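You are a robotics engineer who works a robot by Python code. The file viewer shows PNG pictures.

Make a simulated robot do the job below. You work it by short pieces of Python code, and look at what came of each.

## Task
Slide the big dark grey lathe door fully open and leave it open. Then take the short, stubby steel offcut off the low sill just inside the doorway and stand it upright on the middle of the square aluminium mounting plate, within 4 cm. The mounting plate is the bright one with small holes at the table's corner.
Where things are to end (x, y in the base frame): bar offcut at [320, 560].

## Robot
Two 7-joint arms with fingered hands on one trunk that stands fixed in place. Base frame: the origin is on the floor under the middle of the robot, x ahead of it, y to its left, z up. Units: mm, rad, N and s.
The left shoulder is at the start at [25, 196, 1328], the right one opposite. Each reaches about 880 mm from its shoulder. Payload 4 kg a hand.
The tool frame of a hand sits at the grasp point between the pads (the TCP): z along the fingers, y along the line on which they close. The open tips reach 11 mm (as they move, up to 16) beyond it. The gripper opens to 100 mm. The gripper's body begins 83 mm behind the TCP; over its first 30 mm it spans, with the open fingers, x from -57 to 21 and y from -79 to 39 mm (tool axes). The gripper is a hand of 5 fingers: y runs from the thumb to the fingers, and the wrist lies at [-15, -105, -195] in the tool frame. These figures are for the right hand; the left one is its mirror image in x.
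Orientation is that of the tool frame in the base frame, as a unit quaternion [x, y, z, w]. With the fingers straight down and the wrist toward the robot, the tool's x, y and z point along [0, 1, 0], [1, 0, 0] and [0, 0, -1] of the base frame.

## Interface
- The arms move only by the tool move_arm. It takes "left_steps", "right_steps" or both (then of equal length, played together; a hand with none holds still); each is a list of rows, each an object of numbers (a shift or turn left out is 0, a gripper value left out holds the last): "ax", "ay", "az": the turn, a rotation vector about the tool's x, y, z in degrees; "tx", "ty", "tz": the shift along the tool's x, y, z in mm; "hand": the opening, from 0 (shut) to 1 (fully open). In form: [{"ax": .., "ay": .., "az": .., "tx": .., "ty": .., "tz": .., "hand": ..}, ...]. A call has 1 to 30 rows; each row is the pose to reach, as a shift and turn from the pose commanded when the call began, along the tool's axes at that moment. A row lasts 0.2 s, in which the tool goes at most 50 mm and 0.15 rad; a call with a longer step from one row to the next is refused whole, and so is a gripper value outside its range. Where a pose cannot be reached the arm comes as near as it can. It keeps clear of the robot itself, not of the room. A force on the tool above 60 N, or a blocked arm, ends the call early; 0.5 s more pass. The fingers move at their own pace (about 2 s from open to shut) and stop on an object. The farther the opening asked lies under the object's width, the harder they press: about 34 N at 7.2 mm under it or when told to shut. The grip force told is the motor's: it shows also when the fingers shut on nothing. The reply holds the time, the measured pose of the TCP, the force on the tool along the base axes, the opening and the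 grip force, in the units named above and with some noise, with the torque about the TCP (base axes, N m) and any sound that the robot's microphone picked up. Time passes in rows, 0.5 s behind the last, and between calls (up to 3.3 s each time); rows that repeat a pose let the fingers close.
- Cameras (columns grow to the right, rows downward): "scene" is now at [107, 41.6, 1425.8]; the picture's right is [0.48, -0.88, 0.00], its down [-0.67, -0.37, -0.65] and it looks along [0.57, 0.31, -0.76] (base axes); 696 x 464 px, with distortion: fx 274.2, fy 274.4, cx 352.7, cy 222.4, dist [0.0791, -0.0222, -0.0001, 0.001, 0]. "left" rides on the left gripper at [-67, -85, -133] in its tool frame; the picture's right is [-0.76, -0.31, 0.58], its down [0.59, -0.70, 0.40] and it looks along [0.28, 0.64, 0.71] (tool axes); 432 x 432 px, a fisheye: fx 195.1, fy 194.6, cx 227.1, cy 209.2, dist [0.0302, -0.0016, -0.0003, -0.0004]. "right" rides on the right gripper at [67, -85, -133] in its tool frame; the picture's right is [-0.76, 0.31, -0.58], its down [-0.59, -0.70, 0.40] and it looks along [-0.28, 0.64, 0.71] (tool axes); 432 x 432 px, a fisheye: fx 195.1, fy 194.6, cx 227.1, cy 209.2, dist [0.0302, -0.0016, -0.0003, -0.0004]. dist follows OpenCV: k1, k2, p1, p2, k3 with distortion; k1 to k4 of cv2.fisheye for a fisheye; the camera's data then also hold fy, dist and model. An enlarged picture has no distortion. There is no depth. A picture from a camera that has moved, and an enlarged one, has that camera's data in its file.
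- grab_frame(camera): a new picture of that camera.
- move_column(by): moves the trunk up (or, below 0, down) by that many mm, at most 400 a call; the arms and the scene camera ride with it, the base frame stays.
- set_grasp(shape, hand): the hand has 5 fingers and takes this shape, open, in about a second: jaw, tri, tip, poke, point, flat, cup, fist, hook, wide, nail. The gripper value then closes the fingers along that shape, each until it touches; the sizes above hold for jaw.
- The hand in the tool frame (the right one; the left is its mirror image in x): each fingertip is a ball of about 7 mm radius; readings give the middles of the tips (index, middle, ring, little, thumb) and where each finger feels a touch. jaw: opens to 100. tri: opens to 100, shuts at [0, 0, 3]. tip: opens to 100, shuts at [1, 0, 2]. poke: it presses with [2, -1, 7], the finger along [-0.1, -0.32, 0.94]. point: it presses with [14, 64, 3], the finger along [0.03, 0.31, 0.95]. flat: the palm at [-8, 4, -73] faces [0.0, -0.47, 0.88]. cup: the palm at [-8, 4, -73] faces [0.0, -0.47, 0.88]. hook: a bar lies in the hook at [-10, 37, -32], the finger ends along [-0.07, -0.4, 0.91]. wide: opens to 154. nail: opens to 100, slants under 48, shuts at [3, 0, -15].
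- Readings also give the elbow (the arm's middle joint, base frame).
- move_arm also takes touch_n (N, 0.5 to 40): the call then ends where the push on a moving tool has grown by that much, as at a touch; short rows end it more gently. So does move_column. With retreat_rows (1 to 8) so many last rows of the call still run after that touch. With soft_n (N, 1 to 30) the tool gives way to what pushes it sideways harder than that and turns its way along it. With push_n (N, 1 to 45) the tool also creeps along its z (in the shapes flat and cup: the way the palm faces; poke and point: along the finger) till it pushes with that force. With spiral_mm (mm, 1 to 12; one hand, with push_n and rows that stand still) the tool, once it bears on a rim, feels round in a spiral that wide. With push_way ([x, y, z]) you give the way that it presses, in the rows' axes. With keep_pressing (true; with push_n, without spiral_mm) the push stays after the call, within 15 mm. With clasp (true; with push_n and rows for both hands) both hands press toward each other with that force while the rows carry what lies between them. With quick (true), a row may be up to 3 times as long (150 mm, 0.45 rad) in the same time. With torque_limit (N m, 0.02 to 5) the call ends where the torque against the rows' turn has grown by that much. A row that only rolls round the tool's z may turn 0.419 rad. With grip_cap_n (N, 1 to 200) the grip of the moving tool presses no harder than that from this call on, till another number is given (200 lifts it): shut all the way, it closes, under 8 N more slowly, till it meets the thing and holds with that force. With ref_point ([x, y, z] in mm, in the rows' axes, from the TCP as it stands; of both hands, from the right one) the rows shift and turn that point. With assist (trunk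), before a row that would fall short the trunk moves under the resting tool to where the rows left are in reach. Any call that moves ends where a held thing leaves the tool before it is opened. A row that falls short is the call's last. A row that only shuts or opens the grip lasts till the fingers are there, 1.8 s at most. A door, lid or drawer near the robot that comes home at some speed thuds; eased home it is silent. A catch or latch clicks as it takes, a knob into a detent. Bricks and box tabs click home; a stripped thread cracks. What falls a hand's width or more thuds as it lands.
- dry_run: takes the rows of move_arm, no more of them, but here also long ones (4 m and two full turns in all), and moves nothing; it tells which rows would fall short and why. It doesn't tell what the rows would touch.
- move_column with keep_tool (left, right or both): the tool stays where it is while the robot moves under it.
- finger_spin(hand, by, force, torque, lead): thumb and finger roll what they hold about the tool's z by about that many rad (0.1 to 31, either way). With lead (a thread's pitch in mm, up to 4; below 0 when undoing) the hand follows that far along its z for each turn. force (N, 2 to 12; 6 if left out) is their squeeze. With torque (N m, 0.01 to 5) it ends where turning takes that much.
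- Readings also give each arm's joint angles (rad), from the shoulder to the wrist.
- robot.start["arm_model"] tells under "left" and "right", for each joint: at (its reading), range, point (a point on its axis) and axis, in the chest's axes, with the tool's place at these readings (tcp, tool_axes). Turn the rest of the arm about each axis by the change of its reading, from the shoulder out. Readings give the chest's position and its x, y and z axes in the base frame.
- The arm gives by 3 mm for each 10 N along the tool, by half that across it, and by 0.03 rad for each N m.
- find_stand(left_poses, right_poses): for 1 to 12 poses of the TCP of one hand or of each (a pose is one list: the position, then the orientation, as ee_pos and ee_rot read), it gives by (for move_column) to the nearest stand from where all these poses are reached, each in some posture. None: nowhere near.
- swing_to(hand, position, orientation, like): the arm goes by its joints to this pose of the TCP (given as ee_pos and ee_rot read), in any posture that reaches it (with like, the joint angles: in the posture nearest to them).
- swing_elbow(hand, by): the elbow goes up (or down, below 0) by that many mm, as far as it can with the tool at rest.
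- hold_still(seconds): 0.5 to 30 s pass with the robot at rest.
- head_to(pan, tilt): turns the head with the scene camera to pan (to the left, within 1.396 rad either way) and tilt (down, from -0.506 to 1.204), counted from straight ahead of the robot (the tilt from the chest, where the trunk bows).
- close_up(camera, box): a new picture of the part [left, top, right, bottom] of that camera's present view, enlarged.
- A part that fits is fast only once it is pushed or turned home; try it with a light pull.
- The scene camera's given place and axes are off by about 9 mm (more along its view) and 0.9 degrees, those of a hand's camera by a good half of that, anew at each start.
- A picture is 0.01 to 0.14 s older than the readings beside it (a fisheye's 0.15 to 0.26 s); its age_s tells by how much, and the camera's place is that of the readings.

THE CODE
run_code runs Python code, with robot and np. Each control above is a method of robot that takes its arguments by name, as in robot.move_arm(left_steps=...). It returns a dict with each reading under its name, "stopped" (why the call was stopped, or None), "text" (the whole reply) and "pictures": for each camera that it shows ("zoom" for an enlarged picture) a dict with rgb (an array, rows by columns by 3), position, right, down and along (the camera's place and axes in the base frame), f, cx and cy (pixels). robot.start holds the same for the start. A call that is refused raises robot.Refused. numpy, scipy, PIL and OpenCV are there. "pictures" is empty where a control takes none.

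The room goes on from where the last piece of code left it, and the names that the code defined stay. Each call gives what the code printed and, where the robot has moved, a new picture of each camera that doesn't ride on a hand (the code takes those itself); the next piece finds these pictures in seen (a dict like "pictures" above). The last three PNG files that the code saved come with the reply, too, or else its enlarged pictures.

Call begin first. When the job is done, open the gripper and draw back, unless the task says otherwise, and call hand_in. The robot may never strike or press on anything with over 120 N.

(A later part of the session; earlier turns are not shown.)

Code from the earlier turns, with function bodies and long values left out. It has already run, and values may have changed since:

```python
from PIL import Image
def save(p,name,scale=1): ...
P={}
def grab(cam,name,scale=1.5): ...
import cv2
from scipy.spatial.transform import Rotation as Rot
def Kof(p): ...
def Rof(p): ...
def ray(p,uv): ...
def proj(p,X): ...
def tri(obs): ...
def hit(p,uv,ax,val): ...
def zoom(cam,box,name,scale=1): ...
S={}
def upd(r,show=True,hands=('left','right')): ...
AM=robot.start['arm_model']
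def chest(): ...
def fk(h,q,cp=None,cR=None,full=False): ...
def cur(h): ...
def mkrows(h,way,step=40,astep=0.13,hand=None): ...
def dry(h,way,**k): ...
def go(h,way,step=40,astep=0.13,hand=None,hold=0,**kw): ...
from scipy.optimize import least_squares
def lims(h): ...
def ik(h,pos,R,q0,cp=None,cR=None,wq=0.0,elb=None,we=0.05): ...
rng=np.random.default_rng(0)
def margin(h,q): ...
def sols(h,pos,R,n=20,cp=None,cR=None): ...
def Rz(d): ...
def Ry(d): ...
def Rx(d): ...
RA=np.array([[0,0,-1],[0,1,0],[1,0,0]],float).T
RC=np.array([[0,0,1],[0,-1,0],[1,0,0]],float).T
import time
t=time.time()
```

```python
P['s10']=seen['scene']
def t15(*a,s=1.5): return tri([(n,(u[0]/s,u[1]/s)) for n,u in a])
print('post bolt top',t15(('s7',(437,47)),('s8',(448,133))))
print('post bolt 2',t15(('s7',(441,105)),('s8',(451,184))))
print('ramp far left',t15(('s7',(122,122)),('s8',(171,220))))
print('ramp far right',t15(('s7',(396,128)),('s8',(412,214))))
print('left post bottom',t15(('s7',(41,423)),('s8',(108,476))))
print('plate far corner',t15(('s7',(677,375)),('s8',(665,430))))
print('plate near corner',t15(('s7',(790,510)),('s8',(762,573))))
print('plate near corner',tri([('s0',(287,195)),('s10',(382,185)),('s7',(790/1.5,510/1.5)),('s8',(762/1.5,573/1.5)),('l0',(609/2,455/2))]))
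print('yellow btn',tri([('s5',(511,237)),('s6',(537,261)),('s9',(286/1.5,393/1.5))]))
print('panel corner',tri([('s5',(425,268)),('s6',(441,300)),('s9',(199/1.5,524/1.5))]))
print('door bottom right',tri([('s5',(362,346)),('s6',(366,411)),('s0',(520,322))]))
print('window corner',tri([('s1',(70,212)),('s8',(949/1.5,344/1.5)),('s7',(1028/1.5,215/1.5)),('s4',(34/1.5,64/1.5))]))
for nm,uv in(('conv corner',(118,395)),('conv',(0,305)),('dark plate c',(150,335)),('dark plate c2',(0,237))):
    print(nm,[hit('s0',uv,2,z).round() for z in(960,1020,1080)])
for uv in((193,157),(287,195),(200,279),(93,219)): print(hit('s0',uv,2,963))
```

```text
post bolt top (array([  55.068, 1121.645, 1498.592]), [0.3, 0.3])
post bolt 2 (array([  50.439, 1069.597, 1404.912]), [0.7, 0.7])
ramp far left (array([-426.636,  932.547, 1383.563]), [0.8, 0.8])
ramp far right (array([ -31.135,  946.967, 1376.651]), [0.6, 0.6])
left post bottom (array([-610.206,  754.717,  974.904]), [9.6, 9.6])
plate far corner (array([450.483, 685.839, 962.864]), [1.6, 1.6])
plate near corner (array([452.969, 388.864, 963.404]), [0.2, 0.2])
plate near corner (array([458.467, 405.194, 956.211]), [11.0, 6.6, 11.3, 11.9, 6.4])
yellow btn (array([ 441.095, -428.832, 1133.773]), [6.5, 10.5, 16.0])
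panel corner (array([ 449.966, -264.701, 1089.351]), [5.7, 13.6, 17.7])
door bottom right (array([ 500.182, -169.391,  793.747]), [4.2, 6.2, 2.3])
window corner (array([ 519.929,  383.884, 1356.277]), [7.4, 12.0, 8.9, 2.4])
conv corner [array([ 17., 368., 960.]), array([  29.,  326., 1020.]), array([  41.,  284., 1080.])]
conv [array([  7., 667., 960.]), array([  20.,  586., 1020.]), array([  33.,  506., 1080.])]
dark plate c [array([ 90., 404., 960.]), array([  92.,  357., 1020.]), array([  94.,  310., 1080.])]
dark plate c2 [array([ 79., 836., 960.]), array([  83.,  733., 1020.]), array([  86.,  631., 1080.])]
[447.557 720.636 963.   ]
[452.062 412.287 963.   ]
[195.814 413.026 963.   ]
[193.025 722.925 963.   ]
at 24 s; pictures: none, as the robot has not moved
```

```python
sift=cv2.SIFT_create(contrastThreshold=0.015)
FE={}
def feats(n):
    if n not in FE:
        g=cv2.cvtColor(np.asarray(P[n]['rgb']).astype(np.uint8),cv2.COLOR_RGB2GRAY);g=cv2.resize(g,None,fx=2,fy=2,interpolation=cv2.INTER_CUBIC)
        k,d=sift.detectAndCompute(g,None);uv=(np.array([x.pt for x in k])+0.5)/2-0.5
        FE[n]=(uv,d)
    return FE[n]
def camrays(p,uv):
    pt=np.array(uv,float).reshape(-1,1,2);K=Kof(p);d=p.get('dist')
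    if d is None:n=cv2.undistortPoints(pt,K,None)
    elif p.get('model')=='radial':n=cv2.undistortPointsIter(pt,K,np.array(d),None,None,(3,100,1e-9))
    else:n=cv2.fisheye.undistortPoints(pt,K,np.array(d)[:4])
    v=np.c_[n.reshape(-1,2),np.ones(len(pt))];return v/np.linalg.norm(v,axis=1)[:,None]
def match(a,b,ratio=0.7):
    ua,da=feats(a);ub,db=feats(b)
    m=cv2.BFMatcher().knnMatch(da,db,k=2);m=[x for x,y in m if x.distance<ratio*y.distance]
    return ua[[x.queryIdx for x in m]],ub[[x.trainIdx for x in m]]
def pairres(pa,pb,va,vb,xa,xb):
    Ra=Rof(pa);Rb=Rof(pb)
    oa=pa['position']+Ra@xa[:3];ob=pb['position']+Rb@xb[:3]
    A=va@(Ra@Rot.from_rotvec(xa[3:6]).as_matrix()).T;B=vb@(Rb@Rot.from_rotvec(xb[3:6]).as_matrix()).T
    t=ob-oa;t=t/np.linalg.norm(t)
    na=np.cross(t,A);nb=np.cross(t,B)
    e=(na*B).sum(1)/np.sqrt((na**2).sum(1)+(nb**2).sum(1))
    c=(A*B).sum(1);w=ob-oa;da=(A@w-c*(B@w))/(1-c*c+1e-12)
    return e,da,oa+A*da[:,None]
names=['s%d'%i for i in range(11)];pairs=[]
for i,a in enumerate(names):
    for b in names[i+1:]:
        ua,ub=match(a,b)
        if len(ua)<8: continue
        va,vb=camrays(P[a],ua),camrays(P[b],ub)
        e,d,X=pairres(P[a],P[b],va,vb,np.zeros(6),np.zeros(6))
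        k=(np.abs(e)<0.025)&(np.linalg.norm(ua-ub,axis=1)>6)&(d>280)
        if k.sum()>=6: pairs.append((a,b,va[k],vb[k]));print(a,b,len(ua),k.sum(),np.median(np.abs(e[k]))*274)
def f(x):
    return np.r_[np.concatenate([pairres(P[a],P[b],va,vb,x,x)[0]*274 for a,b,va,vb in pairs]),x[:3]/9*0.5,x[3:]/0.015*0.5]
o=least_squares(f,np.zeros(6),loss='cauchy',f_scale=0.4,x_scale=[5,5,5,.01,.01,.01]);print(o.x[:3],np.degrees(o.x[3:]),np.median(np.abs(o.fun)),np.median(np.abs(f(np.zeros(6)))))
C=np.linalg.inv(o.jac.T@o.jac)*0.3**2;print(np.sqrt(np.diag(C))*[1,1,1,57,57,57])
```

```text
s0 s1 25 10 0.9368521895686426
s0 s2 63 17 0.8173430674657667
s0 s4 63 20 1.0455227122058421
s0 s5 40 10 1.3059455558964859
s0 s7 52 18 1.6019876561293795
s0 s8 59 16 2.4709577548243966
s0 s10 108 69 1.2781568723017875
s1 s2 61 7 1.0078489341212615
s1 s3 65 30 0.43488820373750553
s1 s4 154 84 0.5793845913367217
s1 s5 119 69 0.3838501851576328
s1 s6 123 45 2.077901304242712
s1 s8 63 16 4.6151534936076555
s1 s10 56 7 5.211633645819247
s2 s4 59 9 1.3151862964311514
s2 s7 124 28 0.3431000727157344
s2 s8 139 40 3.467261034575356
s2 s10 112 42 1.832073033313296
s3 s4 83 50 0.863559644478983
s3 s5 168 131 0.35158082180484546
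s3 s6 141 103 3.0190243743945544
s3 s9 40 10 4.008819314587682
s4 s5 124 85 0.5311332096981541
s4 s6 78 46 1.4622891879827653
s4 s8 40 6 2.5252145908824155
s4 s9 41 13 4.545450740524917
s4 s10 33 8 3.4608537621146453
s5 s6 215 164 0.5859531458635724
s5 s9 58 14 5.554246269545793
s7 s8 453 143 0.32724855208813447
s7 s10 76 17 3.833901201147483
s8 s10 108 45 0.5591082079774056
[-1.911  0.047 25.342] [ 0.492  0.92  -0.015] 0.19553144975615666 0.8020863409482744
[0.39  0.373 0.236 0.028 0.036 0.016]
at 24 s; pictures: none, as the robot has not moved
```

```python
CAL={'scene':o.x.copy(),'left':np.zeros(6),'right':np.zeros(6)}
RAW=dict(P);CAM={n:('left' if n[0]=='l' else 'right' if n[0]=='r' else 'scene') for n in P}
BASE={}
def corr(p,cam,base=None):
    x=CAL[cam];Rb=Rof(p if base is None else base);q=dict(p)
    q['position']=np.array(p['position'])+Rb@x[:3]
    R=Rb@Rot.from_rotvec(x[3:6]).as_matrix()@Rb.T@Rof(p)
    q['right'],q['down'],q['along']=R.T;return q
BASE.update(h_top_a='s5',h_bot_a='s5',h_top_b='s6',h_bot_b='s6')
def recorr():
    for n in RAW: P[n]=corr(RAW[n],CAM[n],RAW[BASE[n]] if n in BASE else None)
recorr()
LAST={};ST={}
def grab(cam,name,scale=1.5):
    r=robot.grab_frame(camera=cam);p=r['pictures'][cam];RAW[name]=p;CAM[name]=cam;LAST[cam]=name;P[name]=corr(p,cam);ST[name]=dict(S)
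    if scale: save(p,name+'.png',scale)
    return P[name]
def zoom(cam,box,name,scale=1):
    grab(cam,name+'_base',0)
    r=robot.close_up(camera=cam,box=[float(b) for b in box]);p=r['pictures']['zoom'];RAW[name]=p;CAM[name]=cam;BASE[name]=name+'_base';P[name]=corr(p,cam,RAW[name+'_base']);ST[name]=dict(S)
    save(p,name+'.png',scale);return P[name]
def zoomat(cam,X,half,name,scale=1):
    p=grab(cam,'tmp',0);u=proj(p,X)[0];return zoom(cam,(u[0]-half,u[1]-half,u[0]+half,u[1]+half),name,scale)
print('plate near corner',tri([('s0',(287,195)),('s10',(382,185)),('s7',(790/1.5,510/1.5)),('s8',(762/1.5,573/1.5))]))
print('plate far corner',tri([('s0',(193,157)),('s10',(319,130)),('s7',(677/1.5,375/1.5)),('s8',(665/1.5,430/1.5))]))
print('yellow btn',tri([('s5',(511,237)),('s6',(537,261)),('s9',(286/1.5,393/1.5))]))
print('panel corner',tri([('s5',(425,268)),('s6',(441,300)),('s9',(199/1.5,524/1.5))]))
print('door bottom right',tri([('s5',(362,346)),('s6',(366,411)),('s0',(520,322))]))
print('window corner',tri([('s1',(70,212)),('s8',(949/1.5,344/1.5)),('s7',(1028/1.5,215/1.5)),('s4',(34/1.5,64/1.5))]))
print(tri([('h_top_a',(340,343)),('h_top_b',(342,289))]))
print(tri([('h_top_a',(303,218)),('h_top_b',(305,150))]))
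print(tri([('h_top_a',(283,66)),('h_top_b',(283,27))]))
print(tri([('h_bot_a',(331,243)),('h_bot_b',(309,197))]))
print(tri([('h_top_a',(340,343)),('h_top_b',(342,289)),('s1',(439.5,265.5)),('s3',(346/1.5,265/1.5)),('s4',(668/1.5,173/1.5))]))
def tips(h,s=None):
    s=s or S;return np.array(s[h+'_ee_pos'])+np.array(s[h+'_fingertips'])@Rot.from_quat(s[h+'_ee_rot']).as_matrix().T
def mark(n,Xs,out,scale=2,col=(255,0,0)):
    im=cv2.resize(np.asarray(P[n]['rgb']).astype(np.uint8),None,fx=scale,fy=scale,interpolation=cv2.INTER_CUBIC)
    for u in proj(P[n],Xs):
        u=(u+0.5)*scale-0.5
        if np.abs(u).max()<1e4: cv2.drawMarker(im,(int(round(u[0])),int(round(u[1]))),col,cv2.MARKER_CROSS,9,1)
    Image.fromarray(im).save(out)
mark('s6',tips('right',{'right_ee_pos':[399.7,39.6,1277.9],'right_ee_rot':[.708,.706,-.001,0],'right_fingertips':S['right_fingertips']}),'m1.png')
mark('s8',tips('left'),'m2.png')
```

```text
plate near corner (array([474.579, 415.437, 945.362]), [1.1, 2.3, 1.2, 1.9])
plate far corner (array([466.424, 708.136, 955.566]), [1.1, 2.1, 2.5, 0.7])
yellow btn (array([ 470.099, -467.812, 1106.444]), [0.3, 0.8, 1.0])
panel corner (array([ 487.747, -299.079, 1051.347]), [1.8, 1.5, 0.6])
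door bottom right (array([ 612.548, -221.016,  637.18 ]), [1.0, 1.3, 1.5])
window corner (array([ 601.327,  438.149, 1327.243]), [0.9, 1.0, 0.9, 1.0])
(array([ 521.615, -133.582, 1269.502]), [0.0, 0.0])
(array([ 532.455, -125.794, 1307.5  ]), [0.3, 0.3])
(array([ 597.813, -135.958, 1338.351]), [0.0, 0.0])
(array([ 528.644, -125.188,  982.113]), [0.2, 0.2])
(array([ 528.467, -135.004, 1267.455]), [1.0, 0.7, 0.4, 0.2, 1.2])
at 24 s; pictures: m1.png, m2.png
```

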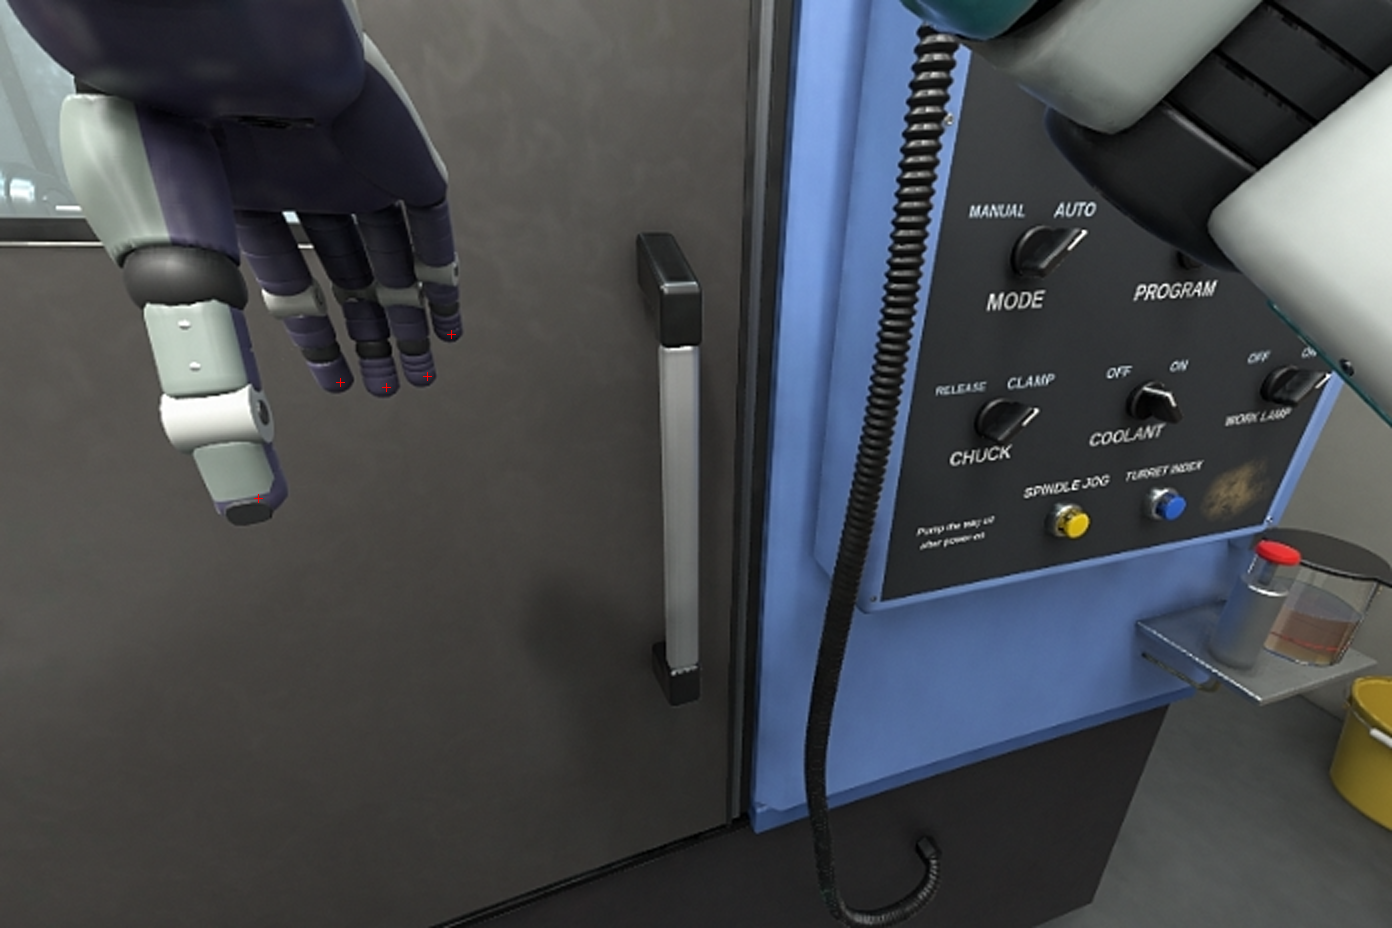

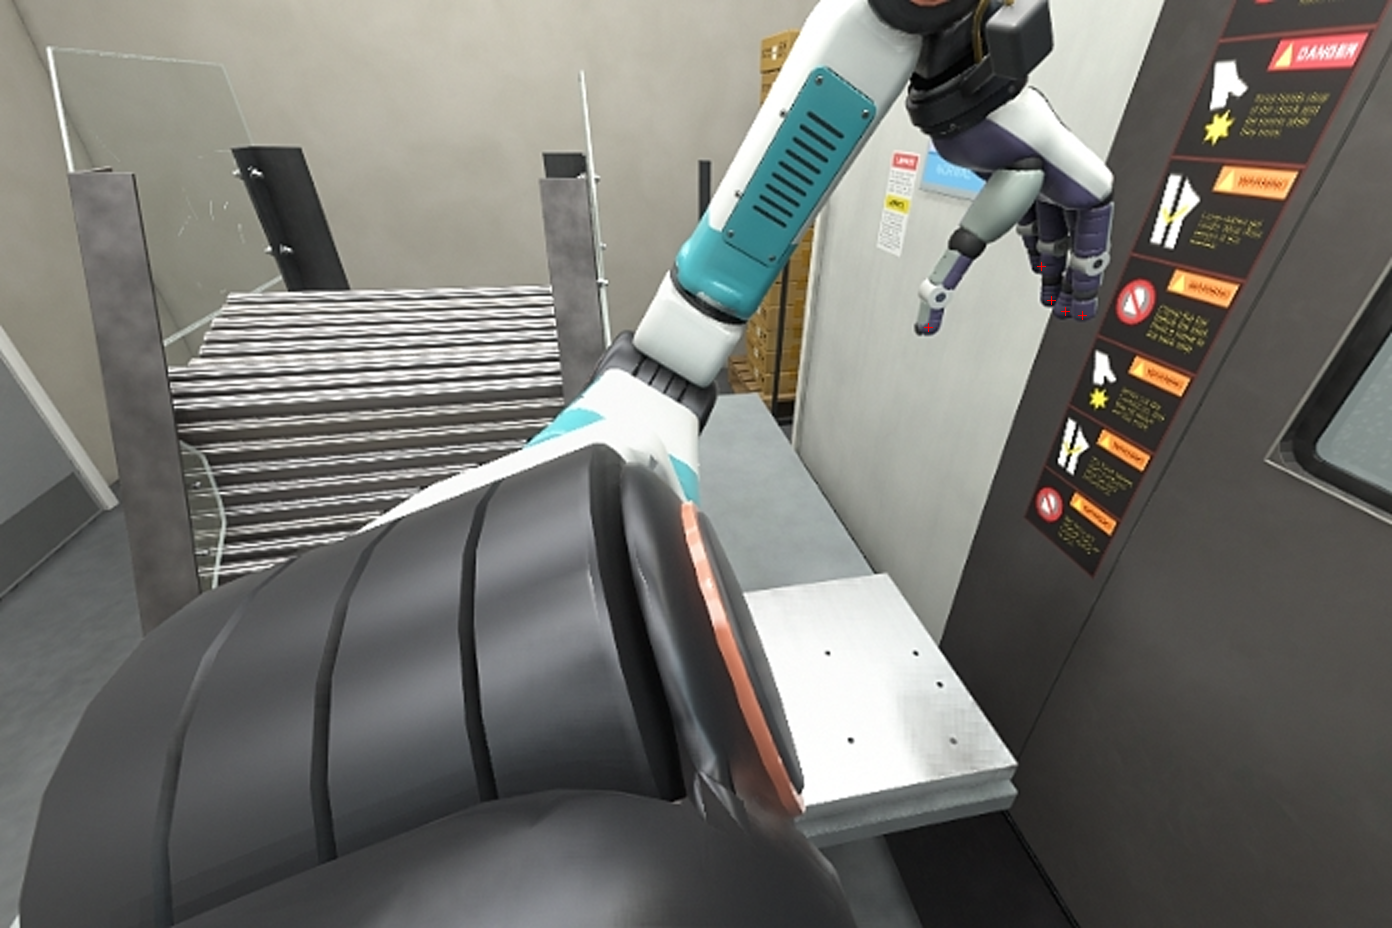

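```python
def handpts(h,pos,R):
    m=1 if h=='right' else -1
    L=np.array([[6,67,5],[-50,62,-15],[0,-68,5],[67+20,-95,-133],[-50,30,-100],[24,40,-90]],float)*[m,1,1]
    return pos+L@R.T
def jpath(h,q1,q0=None,n=8):
    q0=np.array(S[h+'_joint angles'] if q0 is None else q0)
    for s in np.linspace(0,1,n+1):
        p,R,pts,_=fk(h,q0+(np.array(q1)-q0)*s,full=True);hp=handpts(h,p,R)
        print('%.2f'%s,'tcp',p.round(),'z',R[:,2].round(2),'y',R[:,1].round(2),'elb',pts[3].round(),'wr',pts[5].round(),'maxx %.0f minz %.0f'%(hp[:,0].max(),hp[:,2].min()))
qr=[-0.25,0.3,-0.15,1.35,-1.3,0.3,-1.0]
jpath('right',qr)
print()
for y in(-135,0,150,300,430):
    s=sols('left',[545,y,1190],RC,10,cp=np.array([3,0,1400.]))
    print(y,[(round(a,2),b.round(2),c.round()) for a,b,c in s[:2]])
```

```text
0.00 tcp [ 399.   40. 1541.] z [-0.  0. -1.] y [ 1. -0. -0.] elb [ 315. -277. 1637.] wr [ 294.   25. 1736.] maxx 466 minz 1536
0.12 tcp [ 405.   94. 1496.] z [-0.3   0.34 -0.89] y [ 0.95  0.08 -0.29] elb [ 347. -278. 1551.] wr [ 362.    6. 1695.] maxx 471 minz 1474
0.25 tcp [ 419.  132. 1469.] z [-0.51  0.63 -0.58] y [ 0.83  0.17 -0.53] elb [ 354. -279. 1459.] wr [ 427.  -21. 1630.] maxx 503 minz 1415
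0.38 tcp [ 452.  145. 1445.] z [-0.53  0.84 -0.16] y [ 0.65  0.27 -0.71] elb [ 336. -280. 1369.] wr [ 479.  -53. 1541.] maxx 539 minz 1369
0.50 tcp [ 504.  128. 1399.] z [-0.32  0.92  0.25] y [ 0.45  0.37 -0.81] elb [ 294. -282. 1287.] wr [ 506.  -92. 1428.] maxx 576 minz 1319
0.62 tcp [ 556.   79. 1315.] z [0.07 0.86 0.51] y [ 0.27  0.47 -0.84] elb [ 231. -285. 1219.] wr [ 499. -135. 1302.] maxx 604 minz 1230
0.75 tcp [ 579.   -0. 1188.] z [0.51 0.67 0.54] y [ 0.14  0.55 -0.82] elb [ 151. -287. 1172.] wr [ 451. -181. 1173.] maxx 596 minz 1103
0.88 tcp [ 542. -105. 1033.] z [0.86 0.38 0.34] y [ 0.06  0.59 -0.8 ] elb [  61. -290. 1148.] wr [ 360. -230. 1058.] maxx 553 minz 958
1.00 tcp [ 427. -227.  884.] z [1.   0.02 0.03] y [ 0.01  0.58 -0.81] elb [ -33. -293. 1151.] wr [ 230. -279.  972.] maxx 433 minz 826

-135 [(np.float64(0.65), array([ 0.62,  0.25, -1.1 ,  1.86, -0.45, -0.66, -0.52]), array([ 230.,  256., 1131.])), (np.float64(0.65), array([ 0.79,  0.32, -1.3 ,  1.86, -0.52, -0.74, -0.26]), array([ 266.,  275., 1169.]))]
0 [(np.float64(0.45), array([ 0.54,  0.62, -0.98,  2.06, -0.35, -0.5 , -0.46]), array([ 189.,  375., 1158.])), (np.float64(0.45), array([ 0.57,  0.64, -1.01,  2.06, -0.38, -0.51, -0.41]), array([ 193.,  379., 1163.]))]
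150 [(np.float64(0.43), array([ 0.29,  0.94, -0.63,  2.09, -0.13, -0.16, -0.53]), array([ 108.,  462., 1198.])), (np.float64(0.43), array([ 0.25,  0.9 , -0.57,  2.09,  0.15, -0.16, -0.84]), array([ 103.,  455., 1187.]))]
300 [(np.float64(0.62), array([ 0.07,  1.22, -0.4 ,  1.9 ,  0.29,  0.27, -0.75]), array([  59.,  515., 1274.])), (np.float64(0.62), array([ 0.73,  1.39, -1.23,  1.9 ,  1.01,  0.42, -1.34]), array([  90.,  529., 1340.]))]
430 [(np.float64(0.94), array([-0.11,  1.1 ,  0.04,  1.57, -0.37,  0.67, -0.12]), array([  36.,  502., 1243.])), (np.float64(0.29), array([ 0.5 ,  0.14,  0.98,  1.57, -1.87,  1.72,  0.39]), array([ 199.,  270., 1114.]))]
at 24 s; pictures: none, as the robot has not moved
```

```python
RD=np.array([[0,1,0],[1,0,0],[0,0,-1]],float).T
def sim(h,way,every=3,q=None,**k):
    rows=mkrows(h,way,**k);p0,R0=cur(h);q=np.array(S[h+'_joint angles'] if q is None else q)
    for i,r in enumerate(rows):
        p=p0+R0@np.array([r['tx'],r['ty'],r['tz']]);R=R0@Rot.from_rotvec(np.radians([r['ax'],r['ay'],r['az']])).as_matrix()
        q,e=ik(h,p,R,q);pts=fk(h,q,full=True)[2];hp=handpts(h,p,R)
        if i%every==0 or i==len(rows)-1: print(i,p.round(),'e %.3f'%e,'m %.2f'%margin(h,q),q.round(2),'elb',pts[3].round(),'wr',pts[5].round(),'maxx %.0f minz %.0f'%(hp[:,0].max(),hp[:,2].min()))
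    return q
way=[([370,-100,1400],Rz(15)@RD),([330,-280,1150],Rz(15)@RD),([270,-330,1020],Rz(15)@RD)]
sim('right',way);dry('right',way);
```

```text
0 [ 394.   11. 1510.] e 0.000 m 0.18 [ 1.98  0.43 -1.25  2.03 -1.67  1.83 -1.63] elb [ 314. -313. 1614.] wr [ 289.   -9. 1705.] maxx 460 minz 1505
3 [ 376.  -72. 1428.] e 0.000 m 0.15 [ 1.79  0.78 -1.25  2.37 -1.76  1.67 -1.79] elb [ 276. -417. 1543.] wr [ 276. -109. 1623.] maxx 447 minz 1423
6 [ 360. -145. 1338.] e 0.040 m 0.00 [ 1.34  1.07 -1.06  2.51 -1.96  1.57 -2.04] elb [ 207. -484. 1448.] wr [ 276. -186. 1537.] maxx 433 minz 1332
9 [ 345. -213. 1244.] e 0.072 m 0.00 [ 0.61  1.34 -0.7   2.51 -2.19  1.24 -2.29] elb [  96. -525. 1409.] wr [ 272. -262. 1439.] maxx 418 minz 1239
12 [ 330. -280. 1150.] e 0.000 m 0.06 [ 0.26  1.62 -0.83  2.46 -2.6   0.75 -2.1 ] elb [  42. -540. 1476.] wr [ 232. -322. 1345.] maxx 403 minz 1145
15 [ 285. -318. 1052.] e 0.049 m 0.00 [ 1.72  1.67 -2.56  2.29 -2.86  0.52 -2.09] elb [   6. -539. 1449.] wr [ 194. -369. 1258.] maxx 358 minz 1048
16 [ 270. -330. 1020.] e 0.100 m 0.00 [ 1.66  1.68 -2.56  2.21 -2.86  0.42 -2.12] elb [   2. -539. 1450.] wr [ 186. -390. 1238.] maxx 343 minz 1015
right hand would fall short: row 7, 8, 9, 10, 11, 12, 13, 14, 15, 16, 17 (row 7: joint 4 at its end (1 is at the shoulder); short by 37.0 mm and 0.0 rad; another posture of the arm reaches the last pose; with assist the robot looks for a place from which the rows are in reach)
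right fingertips at the last pose, as now bent (base frame): [[323.0, -308.0, 1020.0], [330.0, -324.0, 1016.0], [334.0, -340.0, 1020.0], [334.0, -356.0, 1041.0], [216.0, -343.0, 1017.0]]
at 24 s; pictures: scene
```

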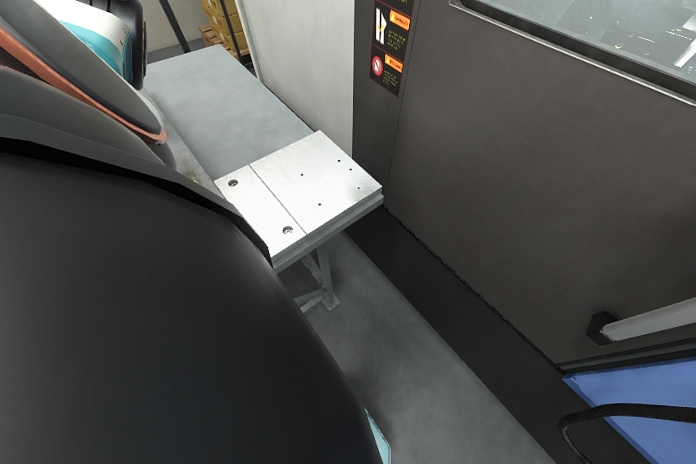

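```python
from scipy.optimize import minimize
def spheres(h,q,cp=None,cR=None):
    p,R,pts,_=fk(h,q,cp,cR,True);m=1 if h=='right' else -1
    L=np.array([[6,56,0],[-43,54,-15],[0,-58,3],[67,-85,-133],[-15,25,-80],[-15,-35,-120],[0,-55,-60]],float)*[m,1,1]
    C=np.vstack([p+L@R.T,pts[5],(pts[5]+pts[4])/2,pts[4],pts[3],(pts[3]+pts[2])/2])
    return C,np.array([14,16,14,35,45,45,22,50,50,50,62,60.])
def boxd(C,lo,hi):
    lo=np.array(lo,float);hi=np.array(hi,float);d=np.maximum(lo-C,C-hi)
    return np.linalg.norm(np.maximum(d,0),axis=1)+np.minimum(d.max(1),0)
OBS={'door':([598,-900,0],[900,1500,2200]),'handle':([525,-150,940],[600,-120,1345]),'panel':([440,-900,1000],[600,-230,1900]),'shelf':([370,-900,800],[600,-560,1150]),'cable':([440,-360,450],[600,-230,1050]),
     'table':([-50,395,0],[485,1500,955]),'conv':([-700,300,0],[90,500,1070]),'conv2':([-700,500,0],[90,720,1150]),'conv3':([-700,720,0],[90,1400,1650])}
def clear(h,q,cp=None,cR=None,obs=None,detail=False):
    C,r=spheres(h,q,cp,cR);cp=np.array(S['chest position']) if cp is None else cp;cR=chest()[1] if cR is None else cR
    D={k:(boxd(C,*b)-r) for k,b in (obs or OBS).items()}
    Lc=(C-cp)@cR
    D['self']=np.minimum(boxd(Lc,[-120,-130,-900],[125,130,60]),boxd(Lc,[-100,-100,0],[150,100,260]))[:-1]-r[:-1]
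    if detail: return {k:round(v.min()) for k,v in D.items()}
    return np.concatenate(list(D.values()))
def plan(h,q0,q1,nv=2,want=50,n=6):
    q0=np.array(q0);q1=np.array(q1);lo,hi=lims(h)
    def path(x):
        W=np.vstack([q0,x.reshape(nv,7),q1]);return W,[W[i]+(W[i+1]-W[i])*s for i in range(nv+1) for s in np.arange(n)/n]
    def f(x):
        W,Q=path(x);return np.r_[np.diff(W,axis=0).ravel()*10,np.concatenate([np.maximum(0,want-clear(h,q)) for q in Q])]
    x0=np.array([q0+(q1-q0)*(i+1)/(nv+1) for i in range(nv)]).ravel();l=np.tile(lo+0.15,nv);u=np.tile(hi-0.15,nv)
    o=least_squares(f,np.clip(x0,l+1e-3,u-1e-3),bounds=(l,u),max_nfev=25);W,Q=path(o.x)
    for q in Q[::2]+[q1]:
        d=clear(h,q,detail=True);k=min(d,key=d.get);p,R,pts,_=fk(h,q,full=True);print(q.round(2),p.round(),'elb',pts[3].round(),k,d[k])
    return W
qr=np.array([-0.55,0.4,-0.1,1.5,-1.3,0.3,-1.0])
W=plan('right',S['right_joint angles'],qr,want=60);print(W)
```

```text
[ 2.04  0.32 -1.25  1.89 -1.65  1.87 -1.61] [ 399.   40. 1541.] elb [ 315. -277. 1637.] panel 63
[ 1.51  0.29 -1.11  2.05 -1.8   1.65 -1.46] [ 360.  118. 1406.] elb [ 357. -267. 1470.] panel 21
[ 0.98  0.25 -0.98  2.21 -1.94  1.43 -1.31] [ 281.  173. 1347.] elb [ 311. -257. 1303.] panel 67
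[ 0.45  0.21 -0.84  2.36 -2.08  1.21 -1.17] [ 227.  188. 1350.] elb [ 187. -247. 1180.] self 59
[ 0.33  0.29 -0.79  2.19 -1.95  1.09 -1.14] [ 275.  177. 1286.] elb [ 150. -274. 1168.] self 59
[ 0.21  0.37 -0.75  2.03 -1.82  0.96 -1.11] [ 318.  148. 1206.] elb [ 111. -300. 1162.] self 67
[ 0.1   0.44 -0.7   1.86 -1.69  0.84 -1.07] [ 347.   97. 1111.] elb [  73. -326. 1163.] self 77
[-0.12  0.43 -0.5   1.74 -1.56  0.66 -1.05] [ 385.   13. 1042.] elb [   8. -326. 1158.] panel 60
[-0.33  0.41 -0.3   1.62 -1.43  0.48 -1.02] [ 374. -112.  947.] elb [ -57. -326. 1168.] panel 91
[-0.55  0.4  -0.1   1.5  -1.3   0.3  -1.  ] [ 294. -267.  857.] elb [-120. -327. 1191.] self 99
[[ 2.04   0.321 -1.251  1.89  -1.653  1.871 -1.611]
 [ 0.453  0.214 -0.839  2.363 -2.082  1.212 -1.166]
 [ 0.096  0.445 -0.7    1.858 -1.694  0.838 -1.075]
 [-0.55   0.4   -0.1    1.5   -1.3    0.3   -1.   ]]
at 24 s; pictures: none, as the robot has not moved
```

```python
def swing(h,q):
    p,R=fk(h,q)
    return upd(robot.swing_to(hand=h,position=[float(v) for v in p],orientation=[float(v) for v in Rot.from_matrix(R).as_quat()],like=[float(v) for v in q]),hands=(h,))
upd(robot.head_to(pan=-0.2,tilt=0.6),False)
for q in W[1:]:
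    r=swing('right',q)
    if r['stopped']: break
print(S['chest position'])
```

```text
t 28.6 stopped: None
  right [226.9, 187.8, 1349.6] [-0.515, -0.45, -0.094, 0.724] F [1.1, 0.1, 0.3] T [0.01, -0.02, 0.04] w 100.1 gf 0.0 
     q [1.059, 0.504, -1.395, 2.363, -2.131, 0.616, -0.735] elb [298.0, -336.5, 1330.4]
  > stops so far: 1
t 31.0 stopped: None
  right [346.9, 95.6, 1111.1] [-0.585, 0.062, -0.017, 0.808] F [0.4, -0.1, 0.0] T [-0.02, -0.02, 0.0] w 100.1 gf 0.1 
     q [0.105, 0.461, -0.719, 1.854, -1.67, 0.815, -1.086] elb [76.4, -331.5, 1164.9]
  > stops so far: 1
t 32.9 stopped: None
  right [292.9, -268.6, 855.3] [-0.379, 0.644, -0.307, 0.59] F [0.5, -0.4, -0.4] T [0.04, 0.0, 0.0] w 100.1 gf 0.0 
     q [-0.548, 0.396, -0.091, 1.491, -1.278, 0.316, -1.028] elb [-117.1, -326.5, 1188.4]
  > stops so far: 1
[0.6, -0.9, 1476.8]
at 33 s; pictures: scene
```

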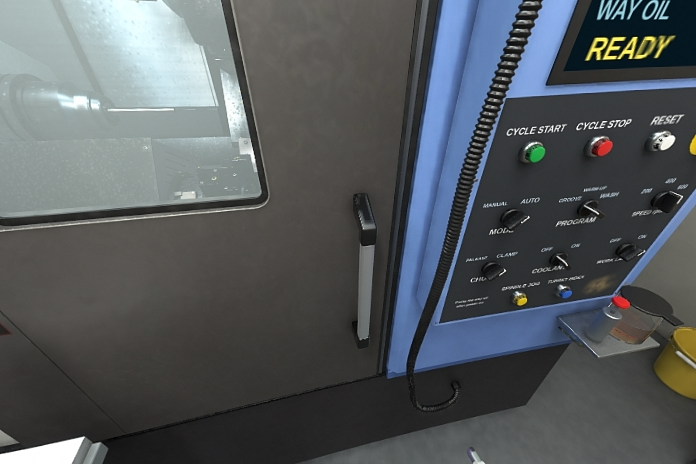

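```python
RAW['s11']=seen['scene'];CAM['s11']='scene';recorr()
for X in([470,-135,1190],[545,-135,1190],[545,150,1190],[545,450,1190]):
    s=sols('left',X,RC,8);print(X,[(round(a,2),b.round(2),c.round()) for a,b,c in s[:2]])
q1,e=ik('left',np.array([470,-100,1190.]),RC,[0.6,0.4,-1.1,1.9,-0.45,-0.66,-0.4]);print(q1,e)
W=plan('left',S['left_joint angles'],q1,want=50);print(W)
```

```text
[470, -135, 1190] [(np.float64(0.62), array([ 0.32,  0.25, -1.09,  1.89, -0.78, -0.56, -0.44]), array([ 140.,  255., 1159.])), (np.float64(0.59), array([ 0.21,  0.19, -0.97,  1.89, -0.69, -0.47, -0.64]), array([ 108.,  235., 1146.]))]
[545, -135, 1190] [(np.float64(0.71), array([ 0.73,  0.31, -1.38,  1.69, -0.81, -0.67,  0.02]), array([ 248.,  271., 1230.])), (np.float64(0.57), array([ 0.39,  0.17, -0.96,  1.69, -0.63, -0.4 , -0.55]), array([ 167.,  228., 1167.]))]
[545, 150, 1190] [(np.float64(0.6), array([ 0.15,  0.79, -0.57,  1.91, -0.  ,  0.01, -0.83]), array([  83.,  427., 1230.])), (np.float64(0.6), array([ 0.14,  0.77, -0.55,  1.91, -1.01,  0.02,  0.17]), array([  81.,  424., 1227.]))]
[545, 450, 1190] [(np.float64(0.96), array([ 0.06,  0.67,  0.31,  1.32, -0.98,  1.04,  0.05]), array([  64.,  416., 1216.])), (np.float64(0.18), array([ 1.48,  1.26, -2.39,  1.32,  1.01,  1.06, -1.08]), array([ 143.,  515., 1443.]))]
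[ 0.355  0.373 -1.124  1.961 -0.79  -0.58  -0.346] 8.387399801187065e-06
[ 0.32  1.2   0.67  2.06  1.38 -2.01  0.26] [ 334.  461. 1464.] elb [  76.  522. 1383.] conv3 136
[ 0.28  1.19  0.46  2.05  1.14 -1.87  0.19] [ 383.  477. 1405.] elb [  78.  518. 1373.] conv3 140
[ 0.23  1.18  0.25  2.04  0.9  -1.73  0.12] [ 417.  492. 1339.] elb [  77.  515. 1362.] door 103
[ 0.19  1.16  0.04  2.03  0.67 -1.59  0.06] [ 437.  501. 1272.] elb [  75.  511. 1350.] door 80
[ 0.14  1.15 -0.17  2.01  0.43 -1.45 -0.01] [ 446.  502. 1207.] elb [  70.  507. 1339.] door 72
[ 0.1   1.14 -0.38  2.    0.2  -1.31 -0.07] [ 444.  489. 1144.] elb [  63.  502. 1327.] door 72
[ 0.05  1.13 -0.59  1.99 -0.04 -1.16 -0.14] [ 429.  459. 1081.] elb [  54.  498. 1317.] table 82
[ 0.15  0.88 -0.77  1.98 -0.29 -0.97 -0.21] [ 481.  293. 1057.] elb [  77.  445. 1247.] conv2 50
[ 0.25  0.63 -0.95  1.97 -0.54 -0.78 -0.28] [ 504.   96. 1095.] elb [ 111.  376. 1198.] door 59
[ 0.36  0.37 -1.12  1.96 -0.79 -0.58 -0.35] [ 470. -100. 1190.] elb [ 147.  295. 1172.] handle 41
[[ 0.321  1.199  0.668  2.061  1.377 -2.009  0.255]
 [ 0.187  1.164  0.038  2.026  0.669 -1.587  0.058]
 [ 0.052  1.129 -0.592  1.991 -0.04  -1.165 -0.138]
 [ 0.355  0.373 -1.124  1.961 -0.79  -0.58  -0.346]]
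at 33 s; pictures: none, as the robot has not moved
```

```python
def sim(h,way,every=2,q=None,**k):
    rows=mkrows(h,way,**k);p0,R0=cur(h);q=np.array(S[h+'_joint angles'] if q is None else q)
    for i,r in enumerate(rows):
        p=p0+R0@np.array([r['tx'],r['ty'],r['tz']]);R=R0@Rot.from_rotvec(np.radians([r['ax'],r['ay'],r['az']])).as_matrix()
        q,e=ik(h,p,R,q);pts=fk(h,q,full=True)[2];d=clear(h,q,detail=True);kk=sorted(d,key=d.get)[:2]
        if i%every==0 or i==len(rows)-1: print(i,p.round(),'e %.3f'%e,'m %.2f'%margin(h,q),q.round(2),'elb',pts[3].round(),[(x,d[x]) for x in kk])
    return q
way=[([420,440,1280],RD),([470,200,1220],RC)]
sim('left',way);dry('left',way);
```

```text
0 [ 348.  459. 1433.] e 0.000 m 0.04 [ 0.27  1.13  0.65  2.08  1.3  -1.97  0.23] elb [  78.  514. 1359.] [('conv3', 144), ('conv2', 147)]
2 [ 377.  451. 1372.] e 0.000 m 0.14 [ 0.18  1.02  0.6   2.11  1.16 -1.86  0.18] elb [  75.  496. 1318.] [('conv2', 106), ('door', 151)]
4 [ 406.  444. 1311.] e 0.000 m 0.28 [ 0.12  0.93  0.5   2.09  1.03 -1.73  0.14] elb [  70.  478. 1287.] [('conv2', 77), ('door', 122)]
6 [ 423.  426. 1276.] e 0.000 m 0.38 [ 0.05  0.86  0.45  2.13  0.92 -1.59  0.07] elb [  59.  464. 1265.] [('conv2', 58), ('door', 103)]
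8 [ 429.  398. 1269.] e 0.000 m 0.25 [-0.04  0.8   0.43  2.26  0.82 -1.44 -0.07] elb [  38.  450. 1246.] [('conv2', 46), ('door', 97)]
10 [ 435.  369. 1262.] e 0.000 m 0.17 [-0.13  0.74  0.4   2.35  0.72 -1.26 -0.22] elb [  15.  436. 1230.] [('conv2', 41), ('door', 94)]
12 [ 441.  341. 1255.] e 0.000 m 0.12 [-0.22  0.7   0.34  2.4   0.63 -1.05 -0.39] elb [  -9.  423. 1220.] [('conv2', 42), ('conv', 88)]
14 [ 446.  313. 1248.] e 0.000 m 0.11 [-0.3   0.68  0.27  2.4   0.56 -0.82 -0.57] elb [ -30.  417. 1218.] [('conv2', 46), ('conv', 86)]
16 [ 452.  285. 1241.] e 0.000 m 0.14 [-0.36  0.71  0.18  2.37  0.51 -0.57 -0.75] elb [ -42.  422. 1225.] [('conv2', 46), ('conv', 93)]
18 [ 458.  256. 1234.] e 0.000 m 0.20 [-0.37  0.78  0.06  2.32  0.47 -0.33 -0.9 ] elb [ -40.  437. 1239.] [('conv2', 47), ('conv', 107)]
20 [ 464.  228. 1227.] e 0.000 m 0.28 [-0.33  0.87 -0.09  2.24  0.42 -0.12 -1.03] elb [ -23.  456. 1256.] [('conv2', 53), ('door', 112)]
22 [ 470.  200. 1220.] e 0.000 m 0.36 [-0.21  0.96 -0.28  2.15  0.34  0.05 -1.12] elb [   6.  471. 1272.] [('conv2', 63), ('door', 111)]
every row is in reach
left fingertips at the last pose, as now bent (base frame): [[470.0, 145.0, 1215.0], [474.0, 143.0, 1232.0], [470.0, 142.0, 1249.0], [449.0, 147.0, 1264.0], [473.0, 258.0, 1221.0]]
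at 33 s; pictures: scene
```

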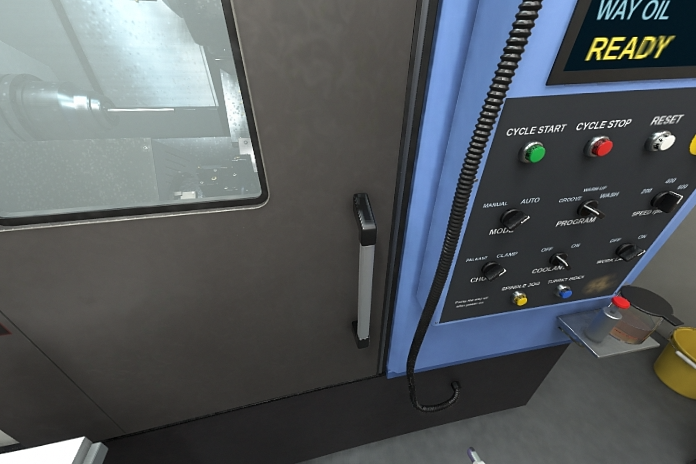

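```python
go('left',[([430,440,1330],RD)])
way=[([490,200,1270],RC)]
dry('left',way)
go('left',way)
print(S['chest position'])
upd(robot.head_to(pan=0.6,tilt=1.1),False)
grab('left','l1',2);
```

```text
t 34.4 stopped: None
  left [431.5, 441.0, 1329.2] [0.709, 0.706, 0.001, -0.001] F [1.1, 0.5, -0.1] T [0.05, 0.01, -0.01] w 100.2 gf 0.1 
     q [0.056, 1.22, 0.365, 2.019, 1.199, -1.477, 0.298] elb [54.6, 523.9, 1375.1]
  > left joints allow a turn about the tool's z of: [3.142, -1.047]
  > stops so far: 1
every row is in reach
left fingertips at the last pose, as now bent (base frame): [[490.0, 144.0, 1266.0], [494.0, 142.0, 1283.0], [490.0, 141.0, 1300.0], [469.0, 146.0, 1315.0], [492.0, 257.0, 1272.0]]
t 38.4 stopped: None
  left [490.5, 199.5, 1269.0] [0.708, 0.002, 0.707, -0.002] F [0.1, -0.2, 0.1] T [0.02, 0.03, -0.02] w 100.2 gf 0.0 
     q [-0.086, 1.03, -0.295, 2.213, 0.091, -0.065, -0.747] elb [34.5, 483.2, 1291.3]
  > left joints allow a turn about the tool's z of: [2.793, -2.269]
  > stops so far: 1
[-0.5, 0.0, 1476.8]
at 40 s; pictures: scene, l1.png
```

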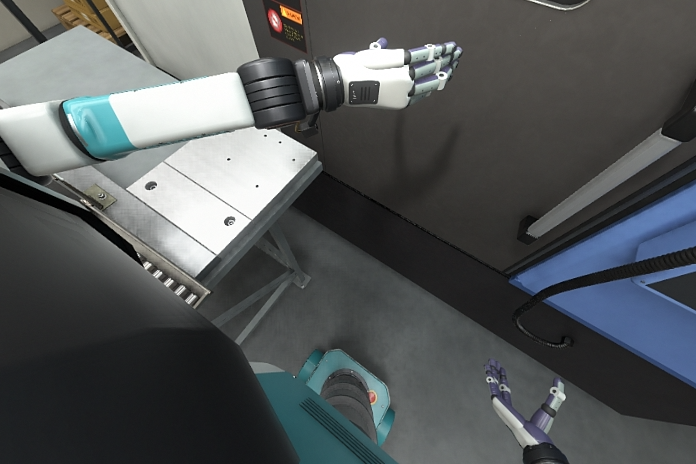

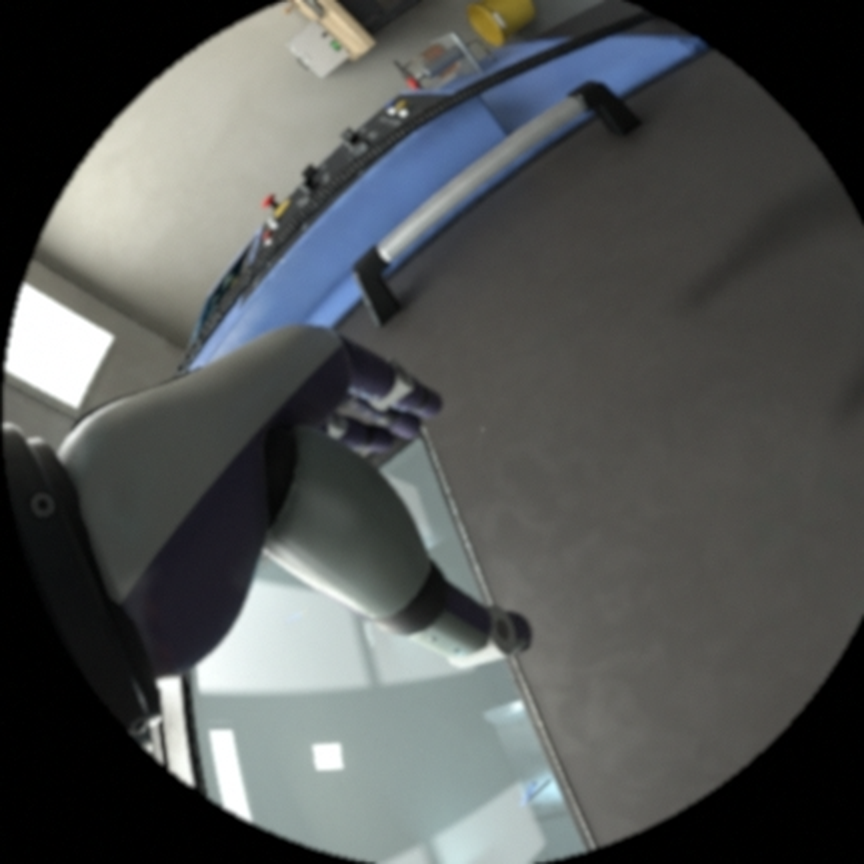

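```python
def keep(n):
    RAW[n]=seen['scene'];CAM[n]='scene';P[n]=corr(RAW[n],'scene');ST[n]=dict(S)
keep('s12')
print('conv corner',tri([('s0',(118,395)),('s12',(208,291))]))
print('dark c',tri([('s0',(150,335)),('s12',(218,256))]))
print('plate corner',tri([('s0',(200,279)),('s12',(249,220))]))
print('post bolt top',t15(('s7',(437,47)),('s8',(448,133))))
for u in((384/2,256/2),(585/2,97/2)): print(hit('l1',u,1,-135))
for u in((420/2,212/2),(434/2,232/2),(392/2,322/2)): print(hit('l1',u,1,-135))
way=[([490,0,1200],RC),([490,-135,1180],RC)]
sim('left',way);dry('left',way)
go('left',way)
upd(robot.head_to(pan=-0.2,tilt=0.8),False)
grab('left','l2',2);
```

```text
conv corner (array([ 45.244, 361.614, 958.982]), [1.2, 1.2])
dark c (array([112.215, 439.378, 899.931]), [0.6, 0.6])
plate corner (array([221.252, 433.963, 922.68 ]), [2.2, 2.2])
post bolt top (array([  71.225, 1143.153, 1492.519]), [0.4, 0.4])
[ 533.471 -135.    1271.778]
[ 531.302 -135.     972.765]
[ 522.829 -135.    1208.342]
[ 552.826 -135.    1212.055]
[ 606.985 -135.    1326.741]
0 [ 490.  166. 1258.] e 0.000 m 0.30 [-0.01  0.94 -0.4   2.21  0.05 -0.13 -0.79] elb [  44.  466. 1264.] [('conv2', 57), ('door', 91)]
2 [ 490.  100. 1235.] e 0.000 m 0.32 [ 0.06  0.74 -0.54  2.19 -0.04 -0.24 -0.87] elb [  61.  417. 1216.] [('conv2', 44), ('conv', 84)]
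4 [ 490.   33. 1212.] e 0.000 m 0.40 [ 0.09  0.54 -0.65  2.12 -0.14 -0.3  -0.95] elb [  70.  358. 1177.] [('conv', 45), ('self', 81)]
6 [ 490.  -34. 1195.] e 0.000 m 0.50 [ 0.1   0.35 -0.72  2.02 -0.24 -0.33 -1.01] elb [  75.  294. 1151.] [('conv', 20), ('handle', 32)]
8 [ 490. -101. 1185.] e 0.000 m 0.55 [ 0.1   0.15 -0.76  1.89 -0.35 -0.33 -1.06] elb [  76.  227. 1139.] [('self', -13), ('handle', 22)]
9 [ 490. -135. 1180.] e 0.000 m 0.45 [ 0.1   0.05 -0.77  1.82 -0.4  -0.32 -1.08] elb [  75.  192. 1137.] [('self', -23), ('panel', 25)]
every row is in reach
left fingertips at the last pose, as now bent (base frame): [[489.0, -190.0, 1177.0], [493.0, -192.0, 1194.0], [489.0, -193.0, 1211.0], [468.0, -188.0, 1226.0], [492.0, -77.0, 1183.0]]
t 42.4 stopped: None
  left [489.3, -135.3, 1180.0] [0.707, 0.0, 0.707, -0.002] F [0.2, 0.2, 0.3] T [0.01, -0.01, 0.0] w 100.2 gf 0.1 
     q [0.089, 0.049, -0.773, 1.82, -0.417, -0.316, -1.075] elb [72.9, 191.6, 1138.0]
  > left joints allow a turn about the tool's z of: [3.142, -0.349]
  > stops so far: 1
at 44 s; pictures: scene, l2.png
```

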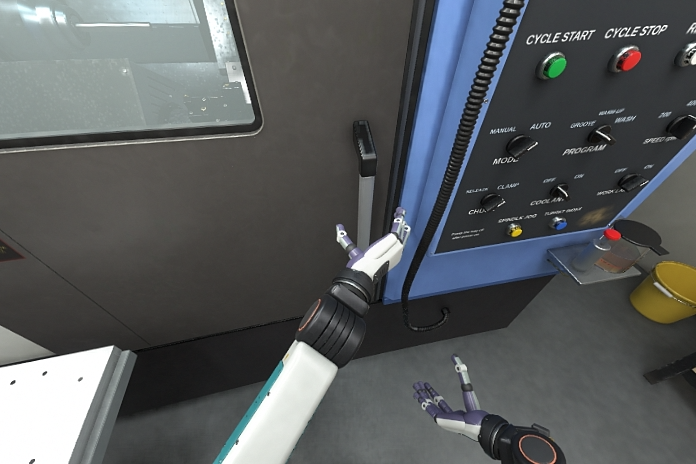

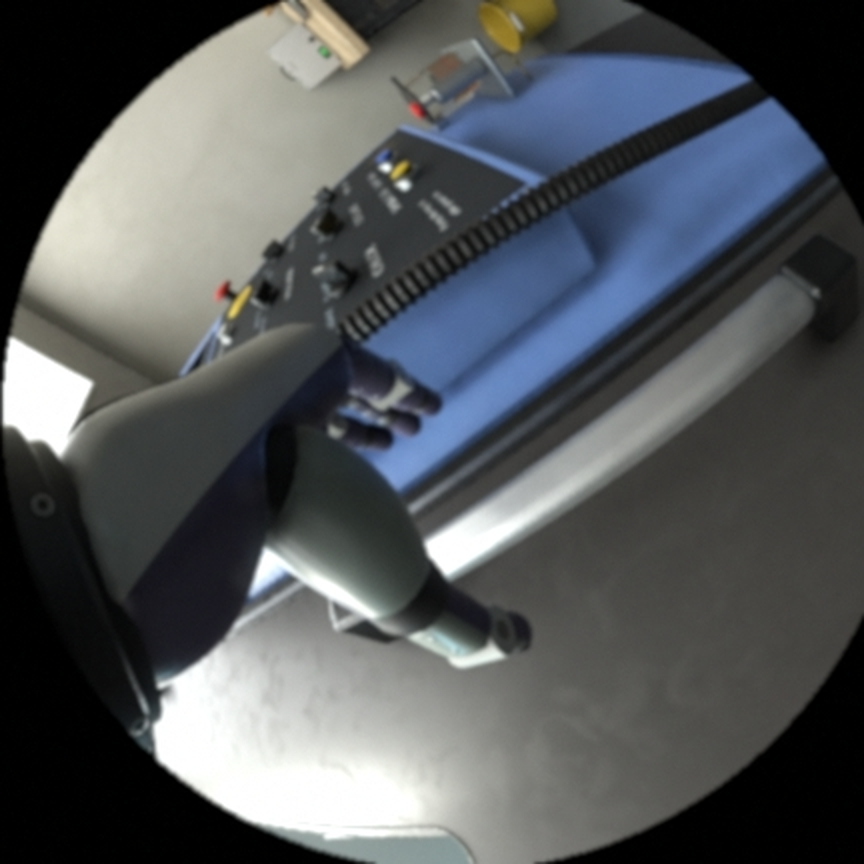

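```python
upd(robot.swing_elbow(hand='left',by=80),hands=('left',))
go('left',[([550,-135,1180],RC)],step=15,touch_n=8)
zoomat('scene',[540,-135,1190],70,'z1');grab('left','l3',2);
```

```text
t 45.6 stopped: None
  left [489.0, -134.2, 1180.1] [0.707, 0.0, 0.707, -0.001] F [-0.2, 0.1, 1.0] T [0.02, -0.02, 0.03] w 100.2 gf 0.0 
     q [0.641, 0.333, -1.424, 1.819, -0.871, -0.763, -0.026] elb [222.8, 278.8, 1211.0]
  > stops so far: 1
t 48.5 stopped: None
  left [548.8, -136.7, 1181.9] [0.707, 0.0, 0.707, -0.001] F [-0.3, 0.8, 0.0] T [-0.01, -0.03, 0.01] w 100.2 gf 0.2 
     q [0.719, 0.295, -1.377, 1.658, -0.845, -0.646, 0.042] elb [247.6, 266.6, 1228.4]
  > left joints allow a turn about the tool's z of: [3.142, -1.92]
  > stops so far: 1
at 48 s; pictures: scene, z1.png, l3.png
```

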